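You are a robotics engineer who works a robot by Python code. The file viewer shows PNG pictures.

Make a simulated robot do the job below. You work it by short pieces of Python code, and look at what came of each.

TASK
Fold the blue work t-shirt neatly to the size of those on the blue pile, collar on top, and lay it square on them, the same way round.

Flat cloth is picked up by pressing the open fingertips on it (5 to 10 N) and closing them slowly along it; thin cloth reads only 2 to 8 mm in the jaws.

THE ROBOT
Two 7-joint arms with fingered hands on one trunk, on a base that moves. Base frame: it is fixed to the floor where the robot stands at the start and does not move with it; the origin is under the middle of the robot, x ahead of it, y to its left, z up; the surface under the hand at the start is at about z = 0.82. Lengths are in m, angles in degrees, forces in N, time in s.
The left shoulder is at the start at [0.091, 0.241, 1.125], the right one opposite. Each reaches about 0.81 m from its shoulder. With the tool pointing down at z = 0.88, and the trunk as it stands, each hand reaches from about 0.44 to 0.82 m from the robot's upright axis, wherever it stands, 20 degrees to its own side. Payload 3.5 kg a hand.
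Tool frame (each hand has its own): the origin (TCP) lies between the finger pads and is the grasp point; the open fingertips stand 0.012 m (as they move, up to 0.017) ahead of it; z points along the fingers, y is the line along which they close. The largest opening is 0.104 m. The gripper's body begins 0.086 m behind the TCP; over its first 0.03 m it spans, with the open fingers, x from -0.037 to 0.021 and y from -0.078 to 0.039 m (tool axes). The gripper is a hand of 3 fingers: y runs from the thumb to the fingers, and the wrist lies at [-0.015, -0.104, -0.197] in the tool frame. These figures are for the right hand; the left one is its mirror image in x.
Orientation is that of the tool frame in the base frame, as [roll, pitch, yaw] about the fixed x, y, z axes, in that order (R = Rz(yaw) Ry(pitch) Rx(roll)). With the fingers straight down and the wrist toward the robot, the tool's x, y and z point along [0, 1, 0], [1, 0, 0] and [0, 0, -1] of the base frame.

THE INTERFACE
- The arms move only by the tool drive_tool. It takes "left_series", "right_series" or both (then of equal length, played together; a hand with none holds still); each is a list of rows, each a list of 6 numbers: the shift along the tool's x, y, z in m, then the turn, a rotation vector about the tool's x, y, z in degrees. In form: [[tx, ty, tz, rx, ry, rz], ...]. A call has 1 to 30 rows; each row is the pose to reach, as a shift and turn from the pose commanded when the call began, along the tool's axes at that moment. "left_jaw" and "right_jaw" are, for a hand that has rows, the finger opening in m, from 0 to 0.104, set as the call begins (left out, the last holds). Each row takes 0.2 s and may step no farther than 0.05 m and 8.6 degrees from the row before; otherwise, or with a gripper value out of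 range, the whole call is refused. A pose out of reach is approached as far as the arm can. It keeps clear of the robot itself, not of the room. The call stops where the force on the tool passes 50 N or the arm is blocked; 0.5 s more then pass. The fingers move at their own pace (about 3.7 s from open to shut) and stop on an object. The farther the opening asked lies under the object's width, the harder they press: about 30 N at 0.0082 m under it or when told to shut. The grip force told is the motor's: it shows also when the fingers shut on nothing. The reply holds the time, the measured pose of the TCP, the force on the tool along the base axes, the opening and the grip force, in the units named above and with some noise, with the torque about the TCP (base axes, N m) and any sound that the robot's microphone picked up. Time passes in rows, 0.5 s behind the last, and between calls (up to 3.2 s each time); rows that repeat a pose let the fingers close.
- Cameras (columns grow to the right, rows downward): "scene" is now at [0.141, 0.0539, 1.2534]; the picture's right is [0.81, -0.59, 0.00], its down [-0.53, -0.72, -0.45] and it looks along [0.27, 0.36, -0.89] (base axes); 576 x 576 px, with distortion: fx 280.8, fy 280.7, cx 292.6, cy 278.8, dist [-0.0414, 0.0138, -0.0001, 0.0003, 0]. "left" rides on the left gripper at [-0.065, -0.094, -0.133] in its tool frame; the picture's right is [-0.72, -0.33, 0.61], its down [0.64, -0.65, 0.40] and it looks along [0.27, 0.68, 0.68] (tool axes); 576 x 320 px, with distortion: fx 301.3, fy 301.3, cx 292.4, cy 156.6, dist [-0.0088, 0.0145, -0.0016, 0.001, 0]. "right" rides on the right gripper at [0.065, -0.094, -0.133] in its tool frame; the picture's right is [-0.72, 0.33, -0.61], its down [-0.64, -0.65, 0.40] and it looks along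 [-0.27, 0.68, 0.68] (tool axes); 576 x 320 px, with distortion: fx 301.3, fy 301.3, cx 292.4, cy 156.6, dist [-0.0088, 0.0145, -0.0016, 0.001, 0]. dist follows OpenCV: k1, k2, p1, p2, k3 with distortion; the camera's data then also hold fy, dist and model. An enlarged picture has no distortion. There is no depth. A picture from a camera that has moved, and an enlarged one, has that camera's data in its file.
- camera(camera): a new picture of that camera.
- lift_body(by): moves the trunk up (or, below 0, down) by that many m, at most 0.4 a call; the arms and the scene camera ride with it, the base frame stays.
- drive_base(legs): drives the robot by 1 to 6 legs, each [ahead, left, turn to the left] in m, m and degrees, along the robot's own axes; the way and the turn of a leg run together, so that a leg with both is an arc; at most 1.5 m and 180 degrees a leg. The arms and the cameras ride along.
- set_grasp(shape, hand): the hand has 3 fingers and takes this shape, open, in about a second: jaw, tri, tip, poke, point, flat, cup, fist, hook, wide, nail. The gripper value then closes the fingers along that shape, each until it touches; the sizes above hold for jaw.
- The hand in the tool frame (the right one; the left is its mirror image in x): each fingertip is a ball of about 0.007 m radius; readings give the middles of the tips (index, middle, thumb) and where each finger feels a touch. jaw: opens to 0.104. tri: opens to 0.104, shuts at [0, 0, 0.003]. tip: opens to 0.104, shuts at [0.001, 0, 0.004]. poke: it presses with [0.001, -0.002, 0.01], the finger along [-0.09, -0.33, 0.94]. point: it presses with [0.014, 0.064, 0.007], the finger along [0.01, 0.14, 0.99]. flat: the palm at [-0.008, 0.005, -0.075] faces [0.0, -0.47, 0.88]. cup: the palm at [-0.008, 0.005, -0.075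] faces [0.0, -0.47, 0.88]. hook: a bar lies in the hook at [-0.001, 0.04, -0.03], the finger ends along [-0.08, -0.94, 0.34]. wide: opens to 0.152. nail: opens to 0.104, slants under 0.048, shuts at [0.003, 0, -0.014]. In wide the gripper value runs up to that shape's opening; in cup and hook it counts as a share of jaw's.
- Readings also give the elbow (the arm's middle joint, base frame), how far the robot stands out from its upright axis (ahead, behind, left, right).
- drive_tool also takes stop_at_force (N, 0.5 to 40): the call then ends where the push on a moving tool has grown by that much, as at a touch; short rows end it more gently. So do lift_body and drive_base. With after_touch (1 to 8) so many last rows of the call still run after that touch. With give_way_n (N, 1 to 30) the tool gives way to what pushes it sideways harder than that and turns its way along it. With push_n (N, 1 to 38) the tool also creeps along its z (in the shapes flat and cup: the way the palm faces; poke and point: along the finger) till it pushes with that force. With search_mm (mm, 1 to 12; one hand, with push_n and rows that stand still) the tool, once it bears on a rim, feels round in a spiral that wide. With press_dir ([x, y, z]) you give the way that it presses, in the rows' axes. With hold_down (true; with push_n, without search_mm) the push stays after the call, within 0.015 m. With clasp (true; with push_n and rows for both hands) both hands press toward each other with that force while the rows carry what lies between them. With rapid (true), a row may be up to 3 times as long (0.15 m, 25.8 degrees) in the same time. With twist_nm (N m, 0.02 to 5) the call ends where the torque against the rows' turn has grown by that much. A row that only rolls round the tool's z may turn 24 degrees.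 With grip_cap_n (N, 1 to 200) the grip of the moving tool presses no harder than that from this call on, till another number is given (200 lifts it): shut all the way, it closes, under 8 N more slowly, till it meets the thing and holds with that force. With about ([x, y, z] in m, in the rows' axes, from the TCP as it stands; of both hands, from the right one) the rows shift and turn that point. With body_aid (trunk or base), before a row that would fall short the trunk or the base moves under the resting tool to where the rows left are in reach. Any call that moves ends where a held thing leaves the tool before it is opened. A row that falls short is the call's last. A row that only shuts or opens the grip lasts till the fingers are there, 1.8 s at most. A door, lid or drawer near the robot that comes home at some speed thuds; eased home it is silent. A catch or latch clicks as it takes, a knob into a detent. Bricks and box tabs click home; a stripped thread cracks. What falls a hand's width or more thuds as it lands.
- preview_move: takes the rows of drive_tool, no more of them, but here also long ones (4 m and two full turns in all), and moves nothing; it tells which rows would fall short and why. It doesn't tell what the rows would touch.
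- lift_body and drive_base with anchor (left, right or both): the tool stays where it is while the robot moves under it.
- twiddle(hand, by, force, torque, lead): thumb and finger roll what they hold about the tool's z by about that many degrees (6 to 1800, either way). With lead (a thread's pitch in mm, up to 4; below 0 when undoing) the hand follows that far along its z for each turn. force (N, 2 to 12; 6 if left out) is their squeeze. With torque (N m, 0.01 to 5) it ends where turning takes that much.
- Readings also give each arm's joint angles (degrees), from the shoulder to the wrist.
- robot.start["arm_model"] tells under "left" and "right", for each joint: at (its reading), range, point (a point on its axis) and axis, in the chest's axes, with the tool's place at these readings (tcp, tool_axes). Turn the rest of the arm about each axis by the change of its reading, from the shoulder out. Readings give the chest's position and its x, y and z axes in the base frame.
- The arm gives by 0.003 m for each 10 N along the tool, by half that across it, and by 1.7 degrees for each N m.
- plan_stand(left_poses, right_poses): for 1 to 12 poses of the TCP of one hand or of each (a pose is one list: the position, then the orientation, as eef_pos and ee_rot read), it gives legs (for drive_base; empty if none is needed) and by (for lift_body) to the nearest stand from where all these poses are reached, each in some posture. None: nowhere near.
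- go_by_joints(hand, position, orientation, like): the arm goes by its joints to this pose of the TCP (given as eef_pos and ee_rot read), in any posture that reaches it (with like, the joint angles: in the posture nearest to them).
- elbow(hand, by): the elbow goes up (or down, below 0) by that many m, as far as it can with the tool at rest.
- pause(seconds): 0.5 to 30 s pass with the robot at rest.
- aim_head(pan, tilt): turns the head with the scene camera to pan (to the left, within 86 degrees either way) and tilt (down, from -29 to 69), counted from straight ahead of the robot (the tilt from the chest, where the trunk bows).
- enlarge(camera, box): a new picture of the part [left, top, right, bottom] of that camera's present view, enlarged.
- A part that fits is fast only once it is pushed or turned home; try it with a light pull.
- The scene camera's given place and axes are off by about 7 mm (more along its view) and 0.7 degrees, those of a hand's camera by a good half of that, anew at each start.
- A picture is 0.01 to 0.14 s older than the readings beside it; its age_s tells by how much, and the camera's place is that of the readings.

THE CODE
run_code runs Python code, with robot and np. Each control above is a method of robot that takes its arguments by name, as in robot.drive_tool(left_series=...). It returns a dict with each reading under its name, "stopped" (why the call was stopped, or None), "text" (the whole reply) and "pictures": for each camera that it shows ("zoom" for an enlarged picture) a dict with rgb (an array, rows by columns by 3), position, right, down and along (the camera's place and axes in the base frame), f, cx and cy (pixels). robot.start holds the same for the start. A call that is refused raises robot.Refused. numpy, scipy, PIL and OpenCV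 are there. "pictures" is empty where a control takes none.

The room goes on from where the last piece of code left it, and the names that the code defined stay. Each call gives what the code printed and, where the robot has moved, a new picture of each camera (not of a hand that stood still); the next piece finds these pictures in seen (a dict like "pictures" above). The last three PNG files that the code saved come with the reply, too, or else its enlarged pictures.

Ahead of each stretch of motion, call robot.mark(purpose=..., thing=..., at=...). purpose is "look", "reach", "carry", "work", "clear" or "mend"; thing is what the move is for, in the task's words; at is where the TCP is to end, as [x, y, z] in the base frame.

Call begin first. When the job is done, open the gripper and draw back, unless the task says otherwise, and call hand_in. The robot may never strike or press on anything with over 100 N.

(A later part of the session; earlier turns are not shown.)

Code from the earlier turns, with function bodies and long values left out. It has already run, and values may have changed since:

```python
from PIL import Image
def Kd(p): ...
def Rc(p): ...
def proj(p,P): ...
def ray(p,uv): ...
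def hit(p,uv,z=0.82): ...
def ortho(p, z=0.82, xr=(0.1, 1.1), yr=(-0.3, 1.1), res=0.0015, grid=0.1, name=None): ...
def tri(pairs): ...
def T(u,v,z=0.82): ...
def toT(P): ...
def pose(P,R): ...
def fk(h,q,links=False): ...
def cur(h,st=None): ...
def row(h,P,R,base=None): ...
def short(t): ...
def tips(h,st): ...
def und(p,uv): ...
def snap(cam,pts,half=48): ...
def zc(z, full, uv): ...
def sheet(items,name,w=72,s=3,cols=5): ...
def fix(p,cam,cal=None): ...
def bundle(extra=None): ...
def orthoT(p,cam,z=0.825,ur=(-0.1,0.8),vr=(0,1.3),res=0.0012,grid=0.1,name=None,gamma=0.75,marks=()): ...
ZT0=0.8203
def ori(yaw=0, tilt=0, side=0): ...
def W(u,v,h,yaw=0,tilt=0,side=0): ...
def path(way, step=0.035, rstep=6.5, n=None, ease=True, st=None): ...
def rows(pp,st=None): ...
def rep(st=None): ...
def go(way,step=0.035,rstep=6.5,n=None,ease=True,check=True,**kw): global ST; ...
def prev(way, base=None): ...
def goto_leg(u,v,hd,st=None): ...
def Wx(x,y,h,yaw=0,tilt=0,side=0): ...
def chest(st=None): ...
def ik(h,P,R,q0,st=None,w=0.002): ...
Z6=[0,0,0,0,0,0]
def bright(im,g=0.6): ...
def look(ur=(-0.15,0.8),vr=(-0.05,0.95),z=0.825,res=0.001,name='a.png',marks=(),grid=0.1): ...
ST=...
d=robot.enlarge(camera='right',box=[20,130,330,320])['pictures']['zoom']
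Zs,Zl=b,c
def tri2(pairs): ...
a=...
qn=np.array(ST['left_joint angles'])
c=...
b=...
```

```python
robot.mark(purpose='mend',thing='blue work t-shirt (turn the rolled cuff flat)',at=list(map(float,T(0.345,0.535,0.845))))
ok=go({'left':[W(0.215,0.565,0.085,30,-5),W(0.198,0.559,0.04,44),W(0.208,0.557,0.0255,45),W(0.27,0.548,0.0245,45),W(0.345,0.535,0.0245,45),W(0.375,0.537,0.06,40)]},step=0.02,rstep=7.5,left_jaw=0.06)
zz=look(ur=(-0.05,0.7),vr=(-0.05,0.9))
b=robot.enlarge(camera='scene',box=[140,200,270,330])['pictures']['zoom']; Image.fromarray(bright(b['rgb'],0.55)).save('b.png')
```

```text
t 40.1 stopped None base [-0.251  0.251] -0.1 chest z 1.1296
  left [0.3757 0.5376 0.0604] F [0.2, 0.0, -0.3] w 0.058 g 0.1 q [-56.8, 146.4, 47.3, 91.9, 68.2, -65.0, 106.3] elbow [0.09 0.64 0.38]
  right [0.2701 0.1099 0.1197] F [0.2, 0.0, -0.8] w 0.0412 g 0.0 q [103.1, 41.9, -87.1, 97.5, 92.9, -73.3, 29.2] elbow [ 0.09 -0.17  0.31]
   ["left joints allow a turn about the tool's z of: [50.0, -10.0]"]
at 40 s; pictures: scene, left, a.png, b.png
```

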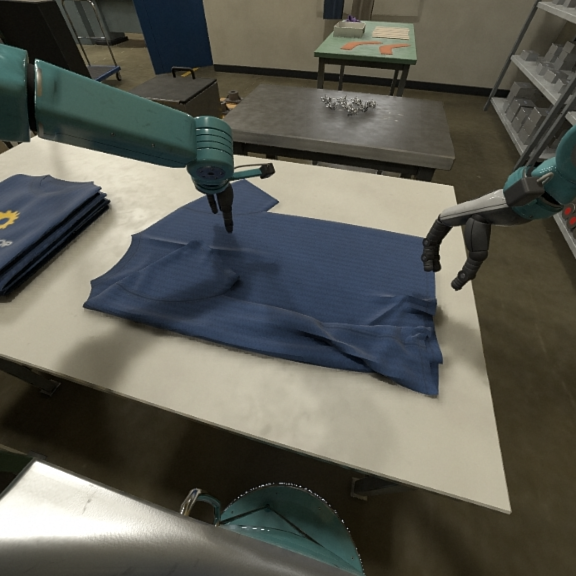

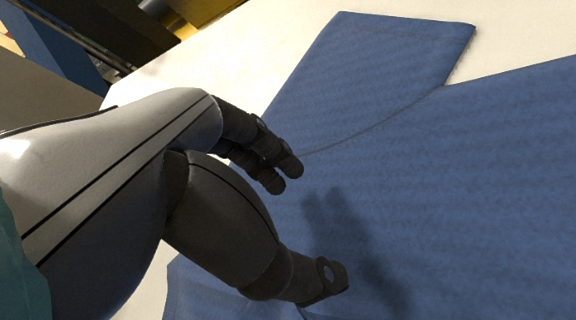

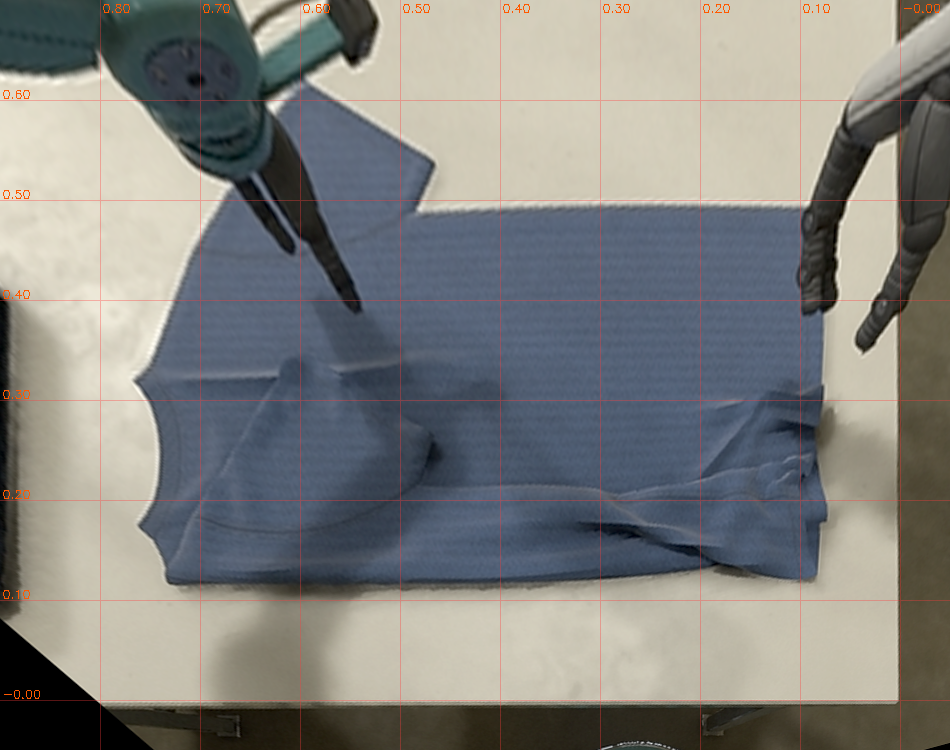

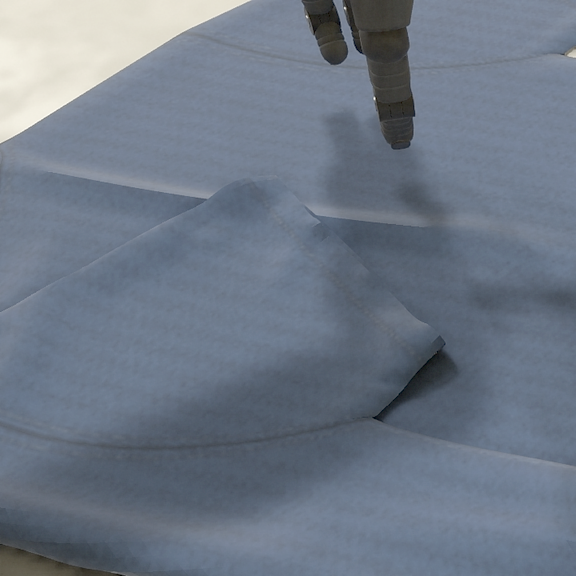

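```python
robot.mark(purpose='reach',thing='blue work t-shirt (far sleeve and hem corner)',at=list(map(float,T(0.59,0.591,0.835))))
ST=robot.drive_base(legs=[goto_leg(-0.168,0.25,-8)]); rep()
ok=go({'left':[W(0.56,0.56,0.06,18),W(0.59,0.591,0.03,12)],'right':[W(0.44,0.085,0.07,-25),W(0.473,0.097,0.03,-38)]},step=0.03,rstep=7.5,left_jaw=0.036,right_jaw=0.036)
def handview(name='a.png',z=0.825,half=0.11):
    ims=[]
    for h in('left','right'):
        p=robot.camera(camera=h)['pictures'][h]; c=toT(cur(h)[0])[0]
        ims.append(orthoT(p,h,z,(c[0]-half,c[0]+half),(c[1]-half,c[1]+half),2*half/520,0.02,marks=toT(tips(h,ST)))[:520,:520])
    Image.fromarray(np.hstack(ims)).save(name)
handview()
```

```text
t 41.5 stopped None base [-0.163  0.253] -8.0 chest z 1.1295
  left [0.4921 0.4479 0.0597] F [0.5, 0.1, 0.1] w 0.058 g 0.1 q [-56.9, 146.6, 47.3, 91.7, 68.4, -65.1, 106.0] elbow [0.23 0.59 0.38]
  right [0.3284 0.039  0.1194] F [0.2, 0.2, -0.7] w 0.0412 g 0.0 q [103.1, 41.9, -87.1, 97.5, 92.9, -73.3, 29.2] elbow [ 0.11 -0.21  0.31]
t 44.1 stopped None base [-0.162  0.253] -8.0 chest z 1.1294
  left [0.5905 0.5906 0.0303] F [0.0, 0.3, 0.3] w 0.035 g 0.1 q [-66.3, 141.8, 40.0, 54.9, 98.2, -31.6, 42.9] elbow [0.23 0.61 0.34]
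  right [0.4731 0.097  0.0304] F [-0.4, 0.4, -0.5] w 0.0353 g 0.1 q [96.9, 7.0, -98.7, 66.6, 52.2, -81.7, 96.2] elbow [ 0.19 -0.05  0.28]
   ["left joints allow a turn about the tool's z of: [0.0, -20.0]", "right joints allow a turn about the tool's z of: [30.0, -110.0]"]
at 44 s; pictures: scene, right, left, a.png
```

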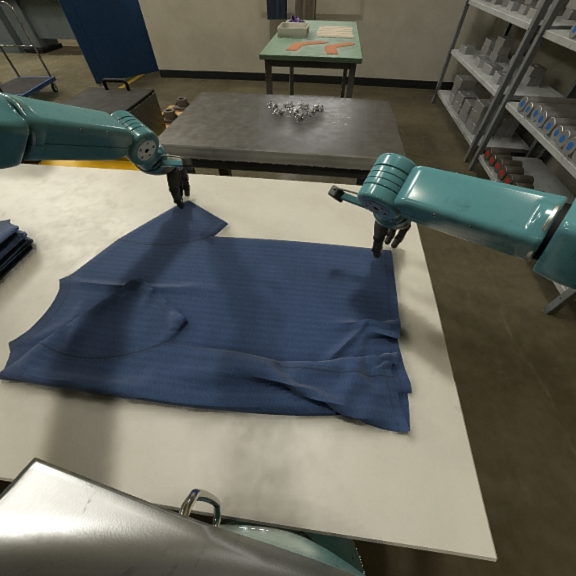

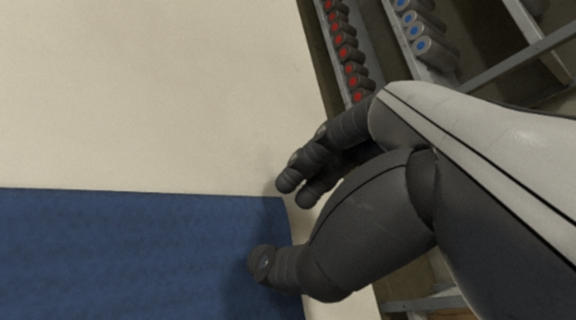

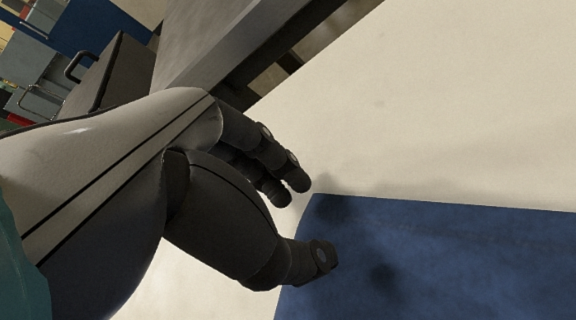

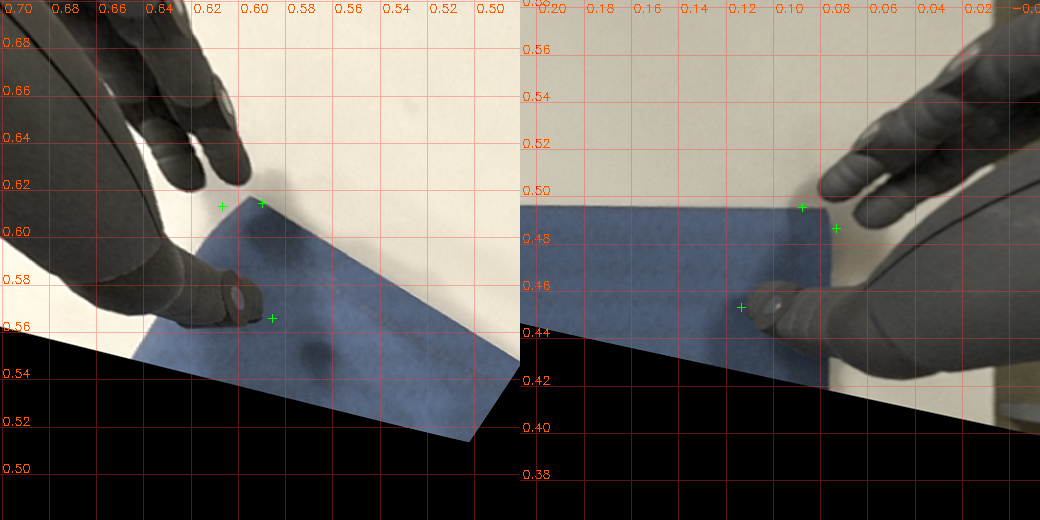

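```python
t=robot.preview_move(left_series=[[0,0,0.022,0,0,0]],right_series=[[0,0,0.022,0,0,0]])['text']; print(t[:250])
if 'fall short' not in t:
    ST=robot.drive_tool(left_series=[Z6]*7,right_series=[Z6]*7,push_n=7); rep()
    if min(ST['left_ft_force'][2],ST['right_ft_force'][2])>4:
        robot.mark(purpose='work',thing='blue work t-shirt (pinch the far side)',at=list(map(float,T(0.59,0.591,0.834))))
        ST=robot.drive_tool(left_series=[Z6]*7,right_series=[Z6]*7,push_n=7,left_jaw=0.0,right_jaw=0.0); rep()
        print(ST['left_fingertips'],ST['right_fingertips'])
    a=robot.enlarge(camera='left',box=[220,140,420,320])['pictures']['zoom']
    b=robot.enlarge(camera='right',box=[180,140,380,320])['pictures']['zoom']
    Image.fromarray(bright(np.hstack([a['rgb'],b['rgb']]))).save('b.png')
    zz=look(ur=(-0.05,0.7),vr=(-0.05,0.9))
```

```text
every row is in reach
left fingertips at the last pose, as now bent (base frame): [[0.786, 0.503, 0.825], [0.781, 0.519, 0.825], [0.738, 0.492, 0.825]]
right fingertips at the last pose, as now bent (base frame): [[0.74, -0.012, 0.825], [0.732, -0.02
t 46.1 stopped None base [-0.162  0.253] -8.0 chest z 1.1297
  left [0.5907 0.5906 0.0141] F [0.2, 0.0, 5.3] w 0.0369 g 0.0 q [-67.2, 144.5, 34.0, 53.1, 103.8, -27.3, 42.4] elbow [0.23 0.6  0.33]
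  right [0.473  0.0972 0.0128] F [0.0, 0.4, 5.7] w 0.0357 g 0.0 q [94.8, 6.4, -99.2, 65.2, 50.5, -80.1, 96.6] elbow [ 0.19 -0.05  0.27]
   ['left_mean force: [0.22, -0.02, 1.63]', 'right_mean force: [0.12, 0.26, 1.14]', "left joints allow a turn about the tool's z of: [0.0, 0.0]", "right joints allow a turn about the tool's z of: [30.0, -110.0]"]
t 50.2 stopped None base [-0.162  0.253] -8.0 chest z 1.1296
  left [0.5908 0.5908 0.0145] F [-0.9, 0.1, 6.6] w 0.0 g 29.8 q [-66.4, 145.8, 30.6, 52.8, 108.1, -26.0, 40.9] elbow [0.24 0.6  0.34]
  right [0.4731 0.0976 0.0114] F [-0.8, 1.0, 8.1] w 0.0 g 30.1 q [94.6, 6.3, -99.2, 65.0, 50.3, -79.9, 96.7] elbow [ 0.19 -0.05  0.27]
   ['left_mean force: [-0.99, 0.25, 7.02]', 'right_mean force: [-0.03, 0.34, 6.72]', "left joints allow a turn about the tool's z of: [0.0, 0.0]", "right joints allow a turn about the tool's z of: [30.0, -110.0]"]
[[-0.0067, 0.0036, 0.0047], [0.0117, -0.0003, 0.0039], [0.0002, -0.0084, 0.0043]] [[0.006, -0.0002, 0.0029], [-0.0118, 0.0, 0.0017], [-0.0031, -0.0015, 0.0007]]
at 50 s; pictures: scene, right, left, b.png, a.png
```

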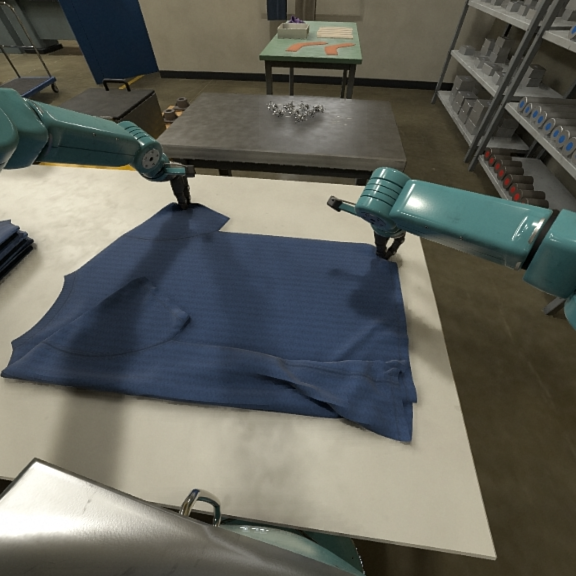

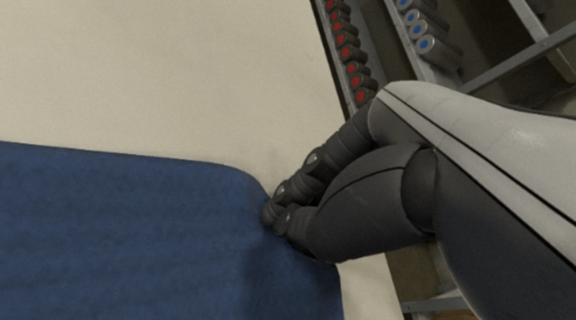

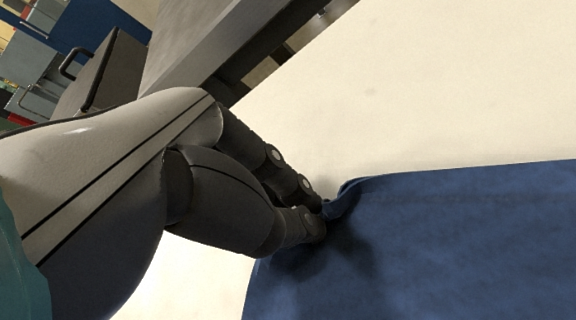

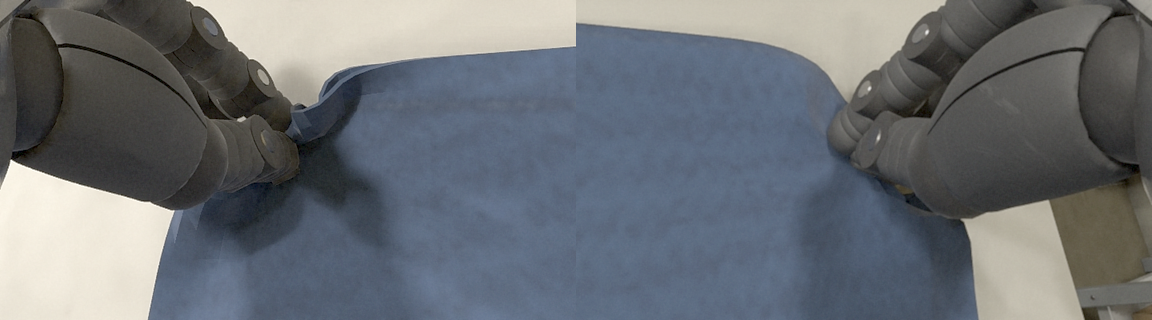

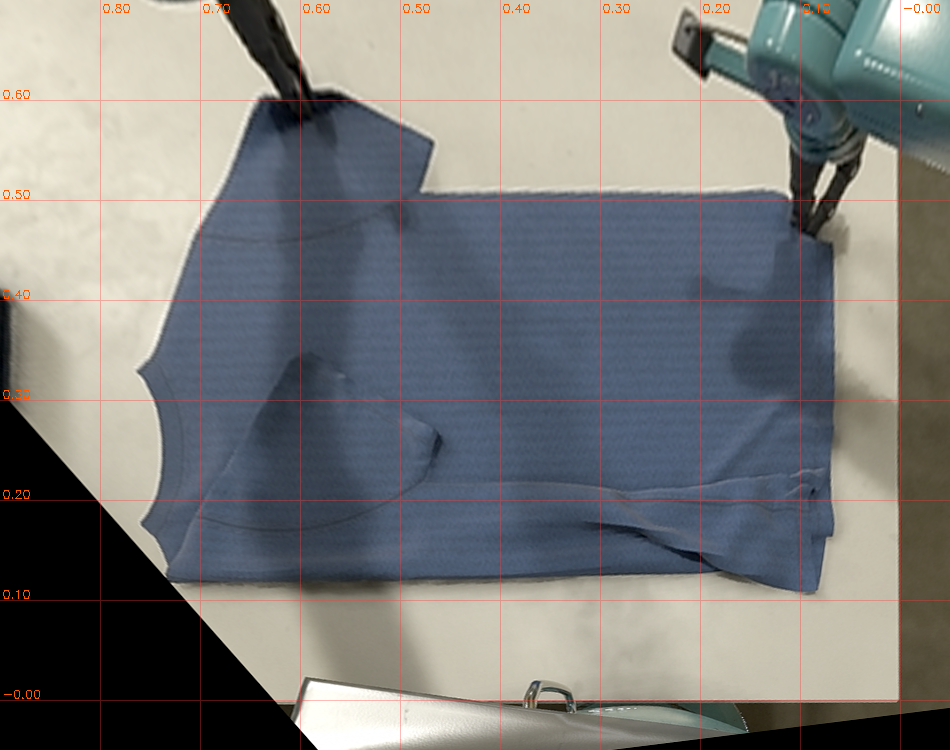

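```python
rep()
topL=[W(0.578,0.591,0.06,12,3),W(0.51,0.591,0.15,12,8),W(0.392,0.591,0.19,12,14)]
topR=[W(0.468,0.098,0.032,-38,3),W(0.44,0.099,0.065,-38,10),W(0.395,0.10,0.08,-38,18)]
dnL=[W(0.30,0.591,0.17,12,20),W(0.225,0.591,0.11,12,27),W(0.197,0.591,0.042,12,32)]
dnR=[W(0.36,0.10,0.074,-38,24),W(0.332,0.10,0.056,-38,30),W(0.318,0.10,0.035,-38,35)]
prev({'left':topL,'right':topR})
for b in ((-0.28,0.25,-8),(-0.31,0.25,-8),(-0.34,0.25,-8),(-0.28,0.2,0),(-0.31,0.2,0),(-0.34,0.2,0)):
    print(b,end=' '); prev({'left':topL[2:]+dnL,'right':topR[2:]+dnR},base=b)
```

```text
t 50.2 stopped None base [-0.162  0.253] -8.0 chest z 1.1296
  left [0.5908 0.5908 0.0145] F [-0.9, 0.1, 6.6] w 0.0 g 29.8 q [-66.4, 145.8, 30.6, 52.8, 108.1, -26.0, 40.9] elbow [0.24 0.6  0.34]
  right [0.4731 0.0976 0.0114] F [-0.8, 1.0, 8.1] w 0.0 g 30.1 q [94.6, 6.3, -99.2, 65.0, 50.3, -79.9, 96.7] elbow [ 0.19 -0.05  0.27]
   ['left_mean force: [-0.99, 0.25, 7.02]', 'right_mean force: [-0.03, 0.34, 6.72]', "left joints allow a turn about the tool's z of: [0.0, 0.0]", "right joints allow a turn about the tool's z of: [30.0, -110.0]"]
['every row is in reach']
(-0.28, 0.25, -8) ['every row is in reach']
(-0.31, 0.25, -8) ['every row is in reach']
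(-0.34, 0.25, -8) ['every row is in reach']
(-0.28, 0.2, 0) ['every row is in reach']
(-0.31, 0.2, 0) ['every row is in reach']
(-0.34, 0.2, 0) ['every row is in reach']
at 50 s; pictures: scene
```

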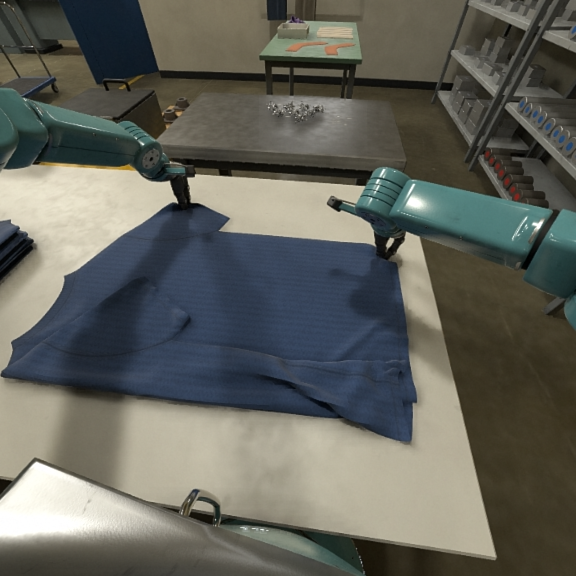

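```python
robot.mark(purpose='work',thing='blue work t-shirt (fold the far side in)',at=list(map(float,T(0.197,0.591,0.862))))
ok=go({'left':topL,'right':topR},step=0.024)
zz=look(ur=(-0.05,0.7),vr=(-0.05,0.9))
```

```text
t 53.7 stopped None base [-0.162  0.253] -8.0 chest z 1.1295
  left [0.3921 0.5905 0.1857] F [0.8, -1.5, -0.6] w 0.0 g 30.1 q [10.4, 104.5, 2.9, 128.0, 55.0, -58.7, 75.6] elbow [0.03 0.76 0.38]
  right [0.3955 0.1    0.0759] F [0.7, 0.8, -0.1] w 0.0 g 3.2 q [100.0, 18.8, -101.6, 106.4, 36.6, -97.3, 124.0] elbow [ 0.17 -0.11  0.29]
   ["left joints allow a turn about the tool's z of: [210.0, -130.0]", "right joints allow a turn about the tool's z of: [70.0, -100.0]"]
at 54 s; pictures: scene, right, left, a.png
```

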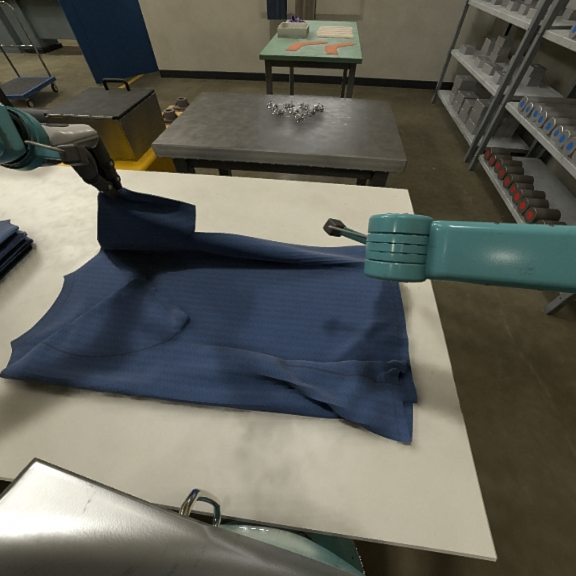

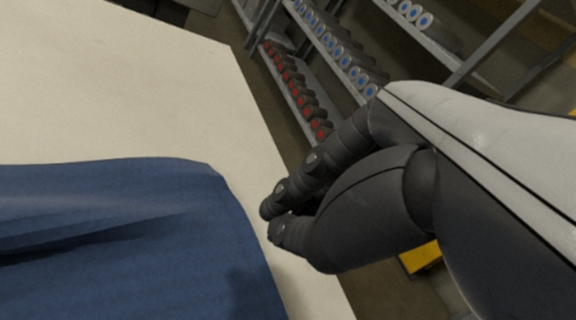

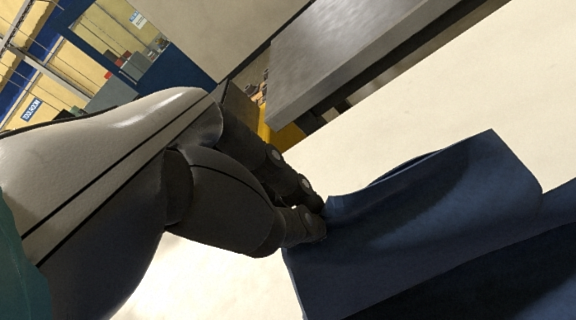

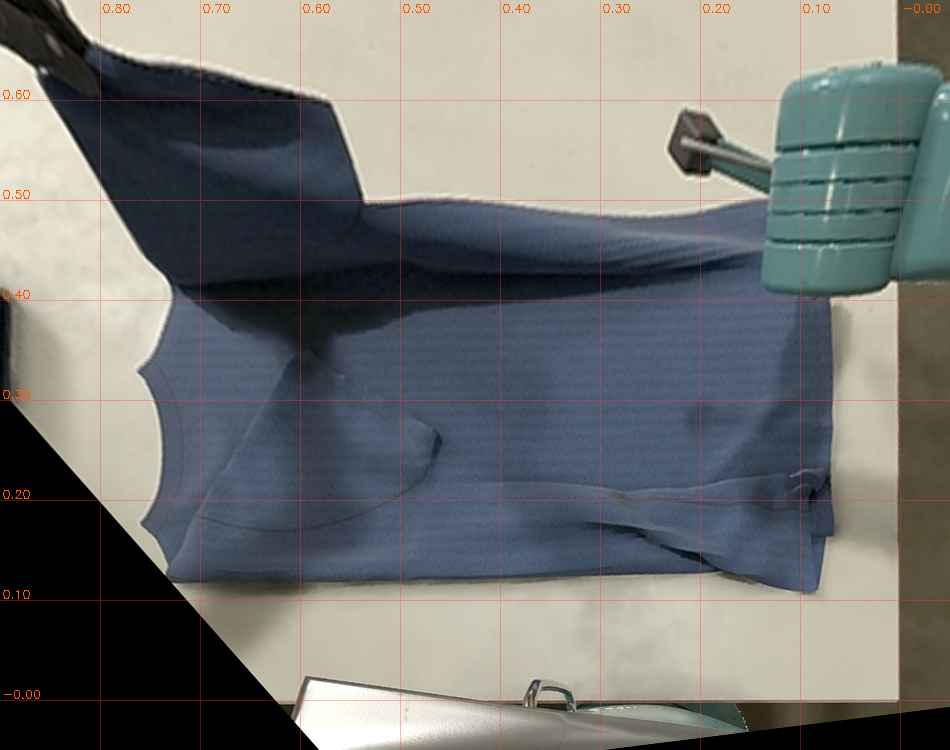

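```python
print(ST['right_fingertips'])
c=robot.enlarge(camera='right',box=[30,120,350,320])['pictures']['zoom']
Image.fromarray(bright(c['rgb'],0.55)).resize((1152,640),Image.LANCZOS).save('b.png')
orthoT(seen['right'],'right',0.826,(0.36,0.58),(0.0,0.28),0.0004,0.02,'a.png',gamma=0.6);
```

```text
[[0.007, 0.0005, 0.0034], [-0.0109, 0.0032, 0.0044], [-0.0011, -0.0063, 0.001]]
at 54 s; pictures: b.png, a.png
```

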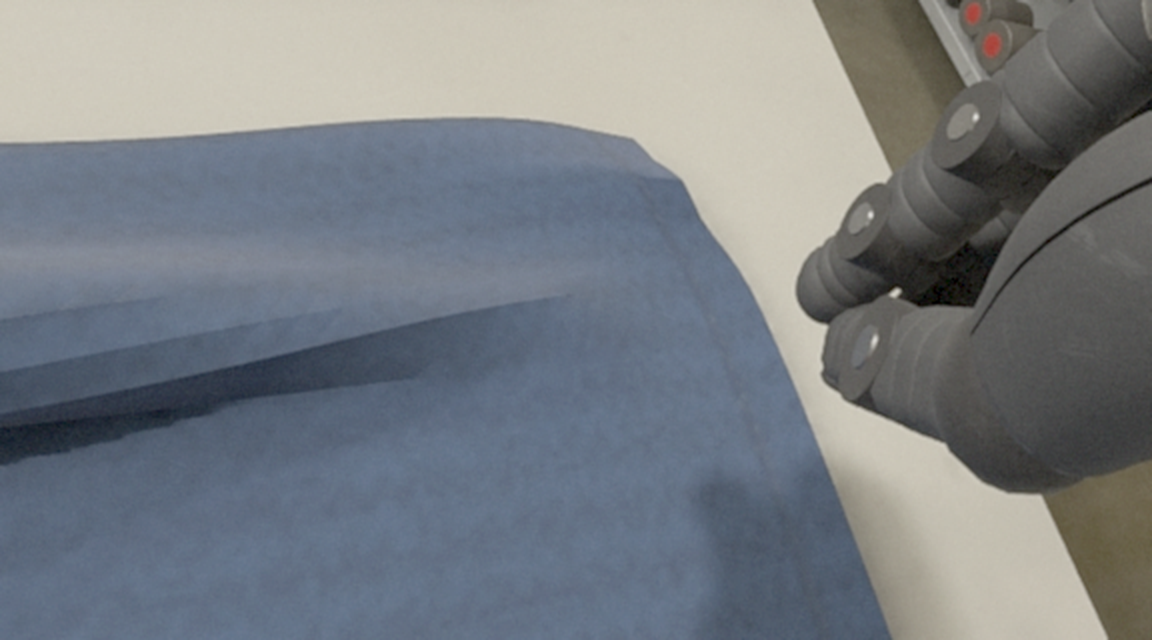

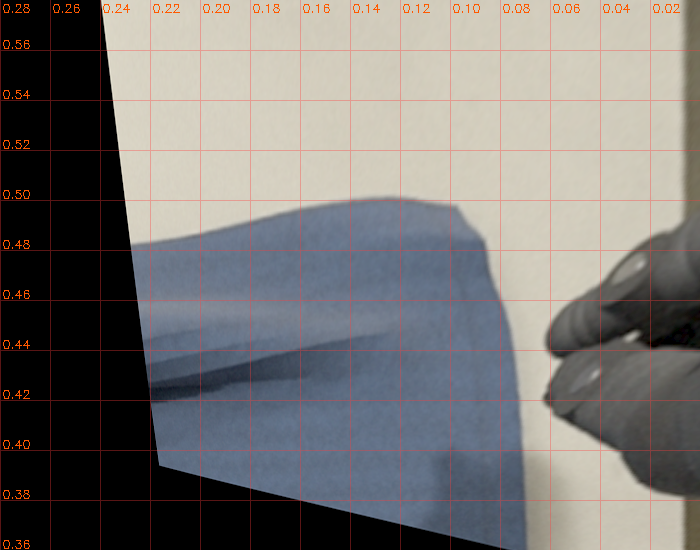

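```python
robot.mark(purpose='mend',thing='blue work t-shirt (grip the far hem corner anew)',at=list(map(float,T(0.462,0.12,0.834))))
ok=go({'right':[W(0.44,0.115,0.068,-35,8),W(0.46,0.12,0.048,-33,1),W(0.462,0.12,0.034,-33,0)]},step=0.014,rstep=4,left_jaw=None,right_jaw=0.044) if False else go({'right':[W(0.44,0.115,0.068,-35,8),W(0.46,0.12,0.048,-33,1),W(0.462,0.12,0.034,-33,0)]},step=0.014,rstep=4,right_jaw=0.044)
p=robot.camera(camera='right')['pictures']['right']
orthoT(p,'right',0.826,(0.36,0.58),(0.0,0.28),0.0004,0.02,'a.png',gamma=0.6,marks=toT(tips('right',ST)));
```

```text
t 56.5 stopped None base [-0.162  0.253] -8.0 chest z 1.1294
  left [0.3923 0.5907 0.1859] F [0.7, -1.4, -0.5] w 0.0 g 30.6 q [10.3, 104.7, 3.1, 127.9, 55.1, -58.7, 75.6] elbow [0.03 0.76 0.38]
  right [0.462  0.12   0.0336] F [-0.1, 0.5, 0.1] w 0.0431 g 0.0 q [97.2, 7.0, -98.5, 71.2, 51.3, -81.6, 95.6] elbow [ 0.19 -0.05  0.28]
   ["right joints allow a turn about the tool's z of: [40.0, -110.0]"]
at 57 s; pictures: scene, right, a.png
```

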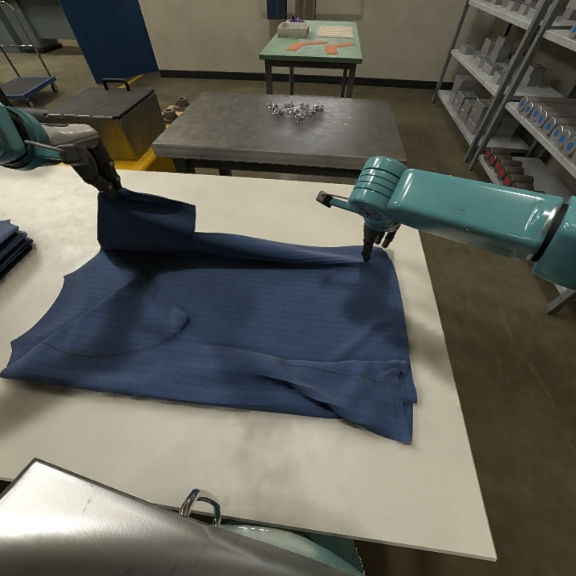

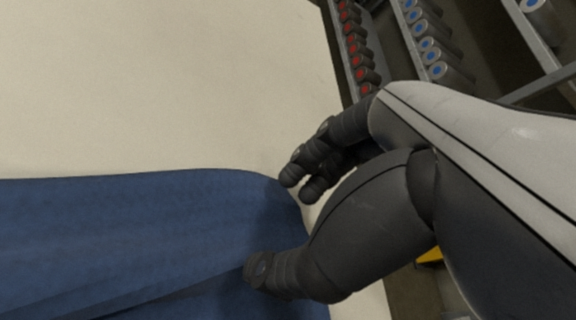

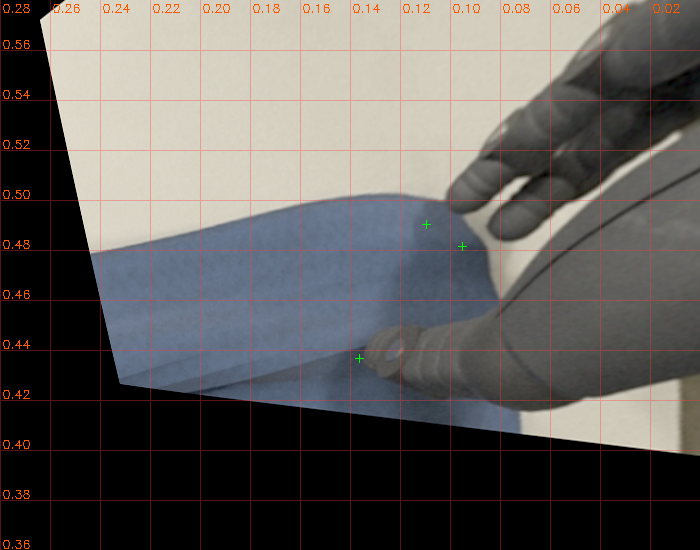

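```python
ST=robot.drive_tool(right_series=[Z6]*9,push_n=7); rep()
if ST['right_ft_force'][2]>4:
    ST=robot.drive_tool(right_series=[Z6]*8,push_n=7,right_jaw=0.0); rep()
    print(ST['right_fingertips'])
b=robot.enlarge(camera='right',box=[150,120,400,320])['pictures']['zoom']
Image.fromarray(bright(b['rgb'])).resize((1152,640),Image.LANCZOS).save('b.png')
zz=look(ur=(-0.05,0.7),vr=(-0.05,0.9))
```

```text
t 58.9 stopped None base [-0.162  0.253] -8.0 chest z 1.1295
  left [0.3918 0.5908 0.186 ] F [0.7, -1.4, -0.5] w 0.0 g 30.1 q [10.2, 104.6, 3.1, 127.9, 55.1, -58.7, 75.6] elbow [0.03 0.76 0.38]
  right [0.4625 0.1203 0.013 ] F [-0.6, -0.7, 6.8] w 0.0437 g 0.1 q [94.8, 6.3, -99.1, 69.5, 49.4, -79.8, 96.1] elbow [ 0.19 -0.05  0.27]
   ['left_mean force: [0.73, -1.3, -0.48]', 'right_mean force: [0.09, 0.23, 1.97]', "right joints allow a turn about the tool's z of: [40.0, -110.0]"]
t 62.6 stopped None base [-0.162  0.253] -8.0 chest z 1.1295
  left [0.3917 0.5909 0.1862] F [0.7, -1.4, -0.6] w 0.0 g 29.8 q [10.3, 104.6, 3.1, 127.9, 55.1, -58.7, 75.6] elbow [0.03 0.76 0.38]
  right [0.4618 0.1217 0.0131] F [-1.0, 1.1, 8.0] w 0.0 g 29.9 q [94.7, 6.4, -99.0, 69.7, 49.3, -79.9, 96.2] elbow [ 0.19 -0.05  0.27]
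   ['left_mean force: [0.72, -1.46, -0.54]', 'right_mean force: [-0.96, 1.85, 6.84]', "right joints allow a turn about the tool's z of: [40.0, -110.0]"]
[[0.006, 0.0003, 0.0044], [-0.0104, 0.0017, 0.0041], [-0.0006, -0.0113, 0.0032]]
at 63 s; pictures: scene, right, b.png, a.png
```

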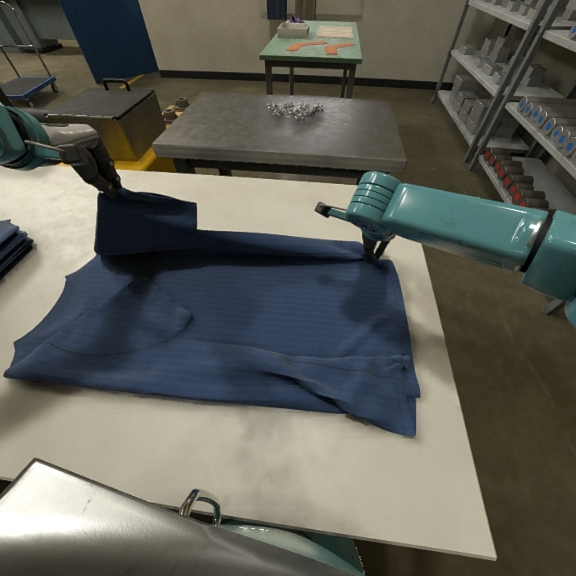

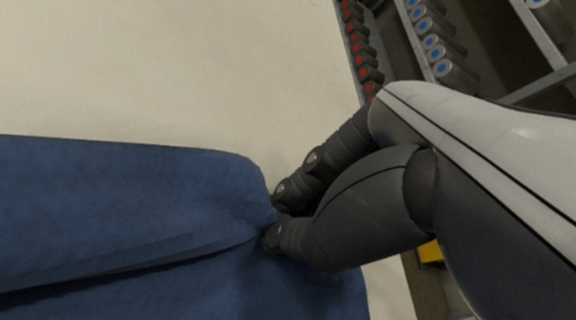

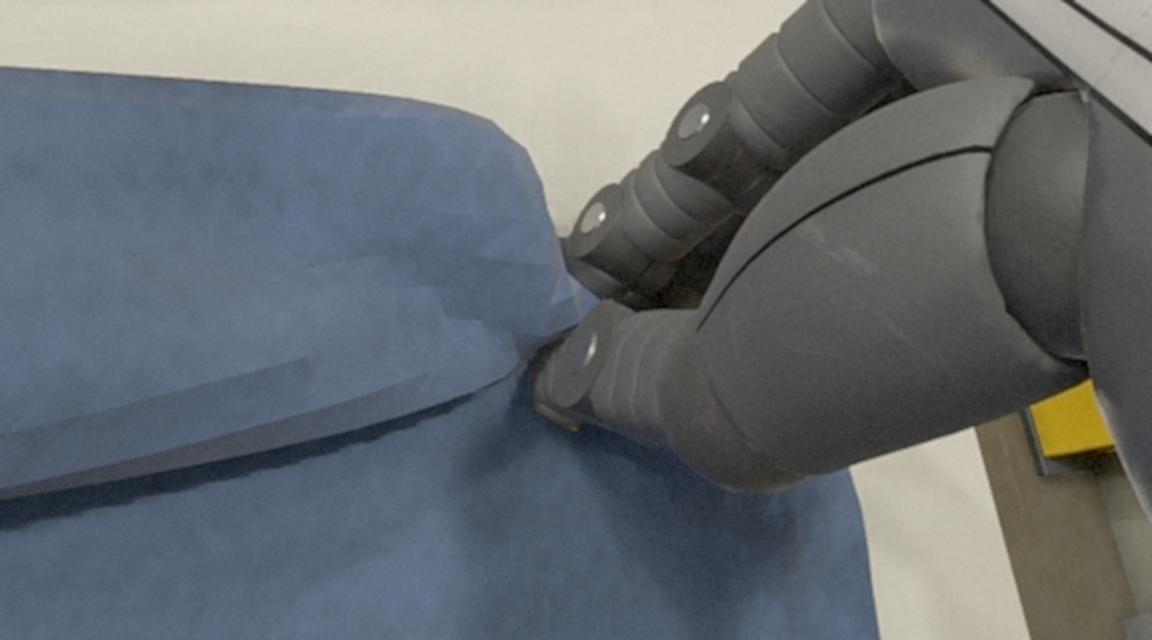

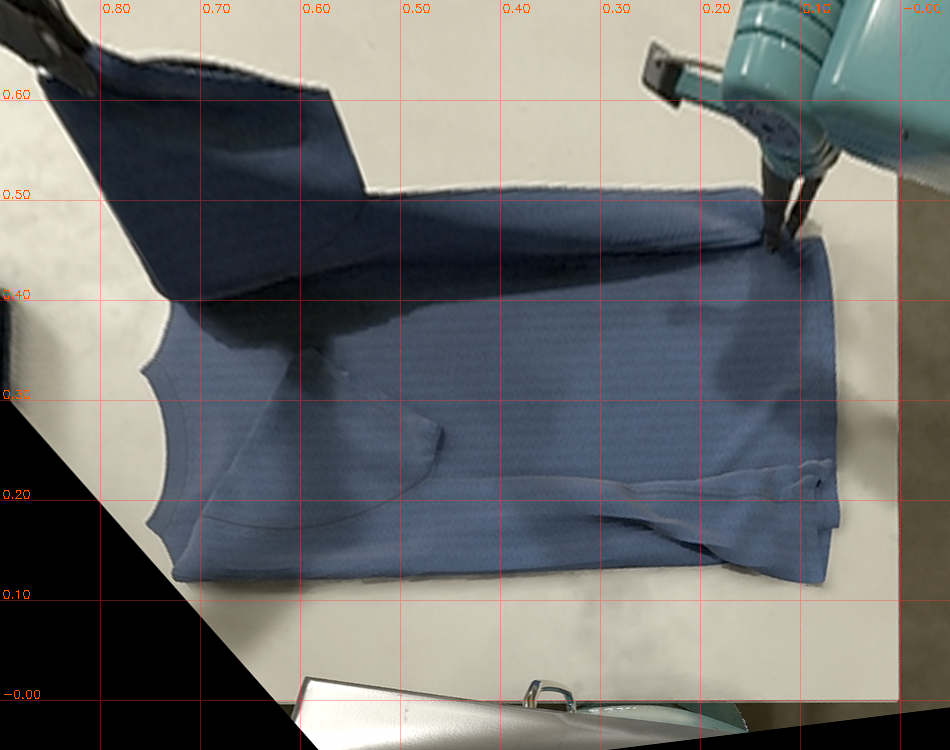

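```python
robot.mark(purpose='work',thing='blue work t-shirt (fold the far side in)',at=list(map(float,T(0.33,0.11,0.855))))
ok=go({'right':[W(0.457,0.12,0.032,-33,3),W(0.43,0.115,0.058,-33,10),W(0.398,0.112,0.068,-33,18)]},step=0.018,rstep=5)
b=robot.enlarge(camera='right',box=[100,100,400,320])['pictures']['zoom']
Image.fromarray(bright(b['rgb'])).resize((1152,640),Image.LANCZOS).save('b.png')
```

```text
t 64.7 stopped None base [-0.162  0.253] -8.0 chest z 1.1297
  left [0.3924 0.5908 0.186 ] F [0.6, -1.1, -0.8] w 0.0 g 29.4 q [10.2, 104.6, 3.1, 127.9, 55.1, -58.7, 75.6] elbow [0.03 0.76 0.38]
  right [0.3985 0.1105 0.0648] F [0.5, 0.8, 0.0] w 0.0 g 30.3 q [98.6, 18.5, -102.7, 106.2, 33.0, -94.2, 121.0] elbow [ 0.17 -0.11  0.28]
   ["right joints allow a turn about the tool's z of: [80.0, -100.0]"]
at 65 s; pictures: scene, right, b.png
```

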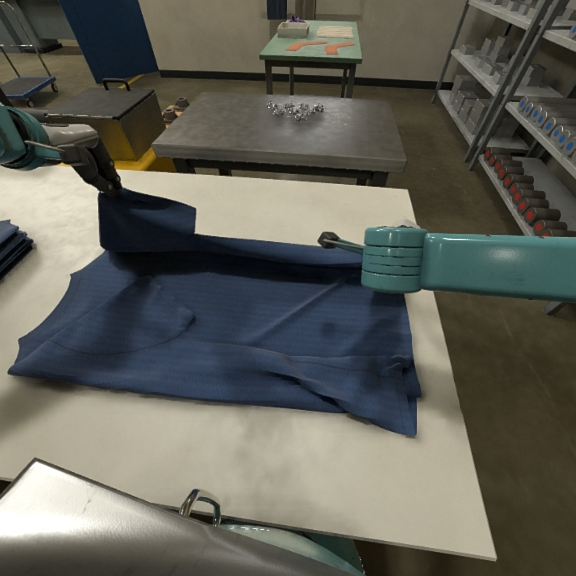

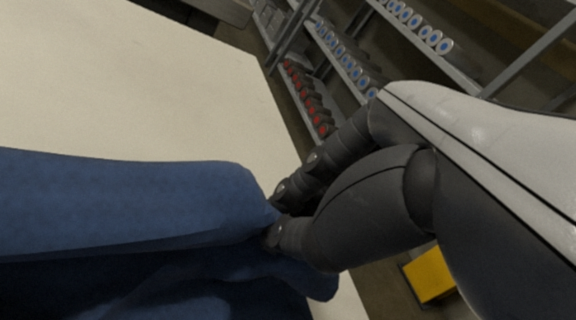

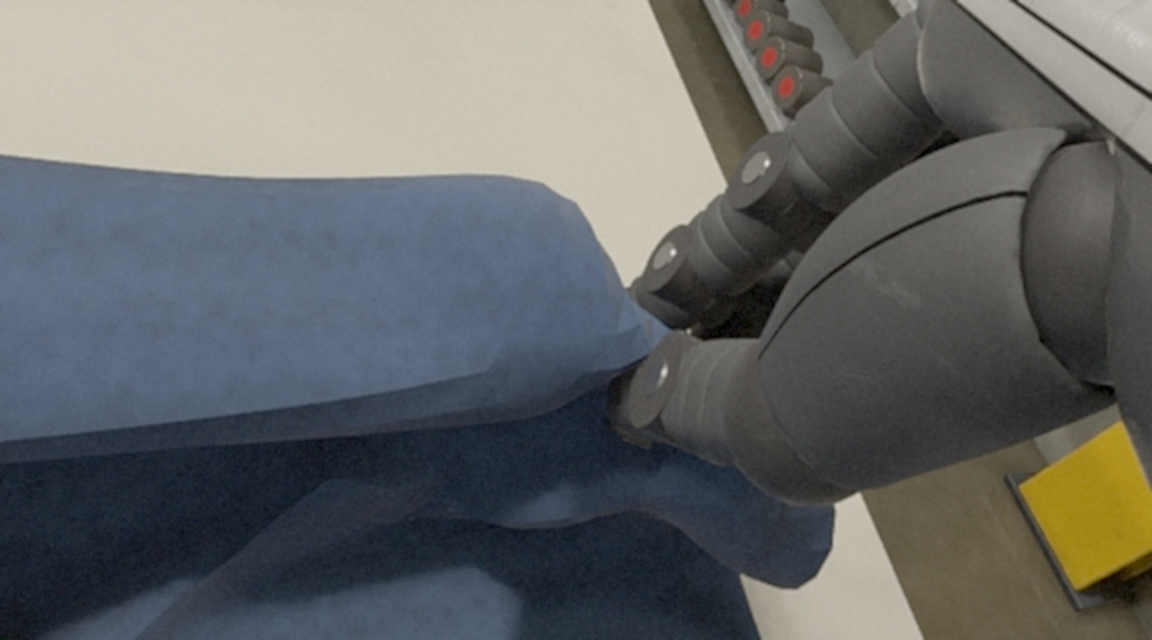

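```python
ST=robot.drive_base(legs=[goto_leg(-0.30,0.2,0)],anchor='both'); rep()
dnL=[W(0.30,0.588,0.165,12,21),W(0.228,0.586,0.108,12,28),W(0.199,0.585,0.045,12,34)]
dnR=[W(0.37,0.113,0.064,-33,26),W(0.347,0.113,0.053,-33,34),W(0.33,0.113,0.04,-33,40)]
ok=go({'left':dnL,'right':dnR},step=0.022)
zz=look(ur=(-0.05,0.6),vr=(-0.05,0.9))
```

```text
t 69.0 stopped None base [-0.301  0.197] -0.2 chest z 1.1292
  left [0.3922 0.5888 0.1862] F [-0.1, -1.2, -0.6] w 0.0 g 30.3 q [-37.9, 137.6, 29.5, 80.9, 81.7, -28.3, 60.7] elbow [-0.02  0.63  0.44]
  right [0.397  0.1086 0.0646] F [-0.4, 1.1, -0.4] w 0.0 g 29.4 q [97.9, 10.6, -101.1, 71.5, 36.4, -79.3, 109.2] elbow [ 0.09 -0.07  0.28]
t 72.6 stopped None base [-0.301  0.197] -0.2 chest z 1.1291
  left [0.1988 0.5853 0.0444] F [-0.4, -2.8, -0.2] w 0.0 g 29.8 q [-39.7, 94.5, 12.6, 129.9, -22.7, -52.2, 121.0] elbow [-0.17  0.74  0.3 ]
  right [0.3294 0.1134 0.04  ] F [0.8, 1.5, 0.0] w 0.0 g 30.4 q [91.4, 14.8, -111.6, 95.6, 8.4, -96.9, 137.5] elbow [ 0.08 -0.09  0.24]
   ["left joints allow a turn about the tool's z of: [310.0, -70.0]", "right joints allow a turn about the tool's z of: [80.0, -360.0]"]
at 73 s; pictures: scene, right, left, a.png
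```

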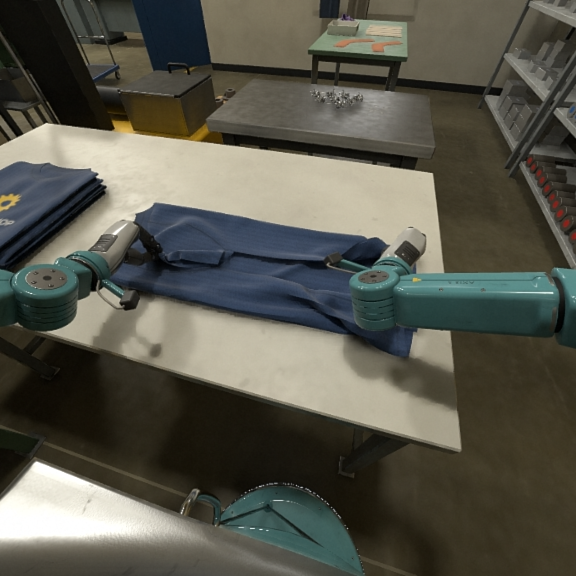

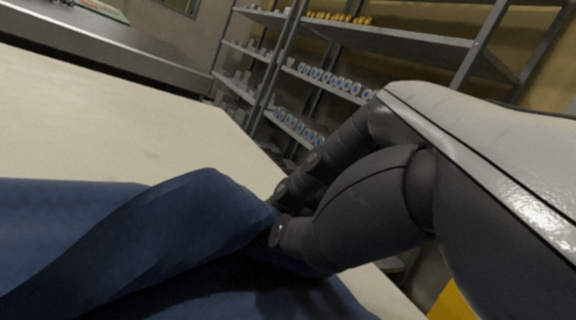

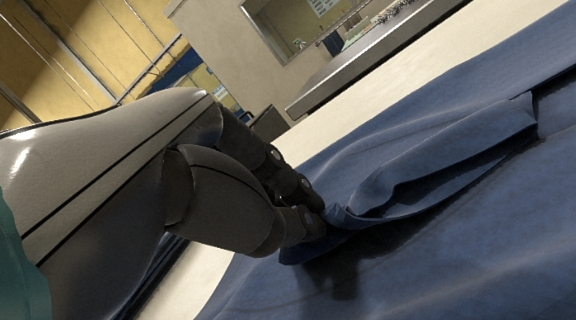

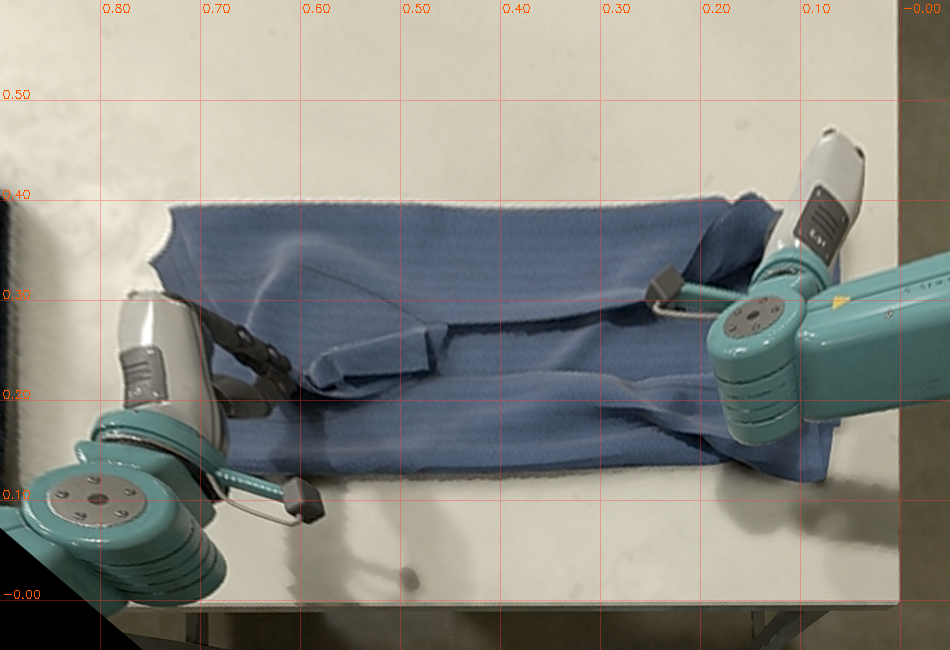

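```python
a=robot.enlarge(camera='scene',box=[310,200,430,320])['pictures']['zoom']
b=robot.enlarge(camera='scene',box=[125,190,245,310])['pictures']['zoom']
c=robot.enlarge(camera='left',box=[250,60,570,290])['pictures']['zoom']
d=robot.enlarge(camera='right',box=[20,130,380,320])['pictures']['zoom']
Image.fromarray(bright(np.hstack([a['rgb'],b['rgb']]),0.55)).save('a.png')
Image.fromarray(bright(c['rgb'],0.55)).resize((1152,640),Image.LANCZOS).save('b.png')
Image.fromarray(bright(d['rgb'],0.55)).resize((1152,640),Image.LANCZOS).save('c.png')
```

```text
at 73 s; pictures: a.png, b.png, c.png
```

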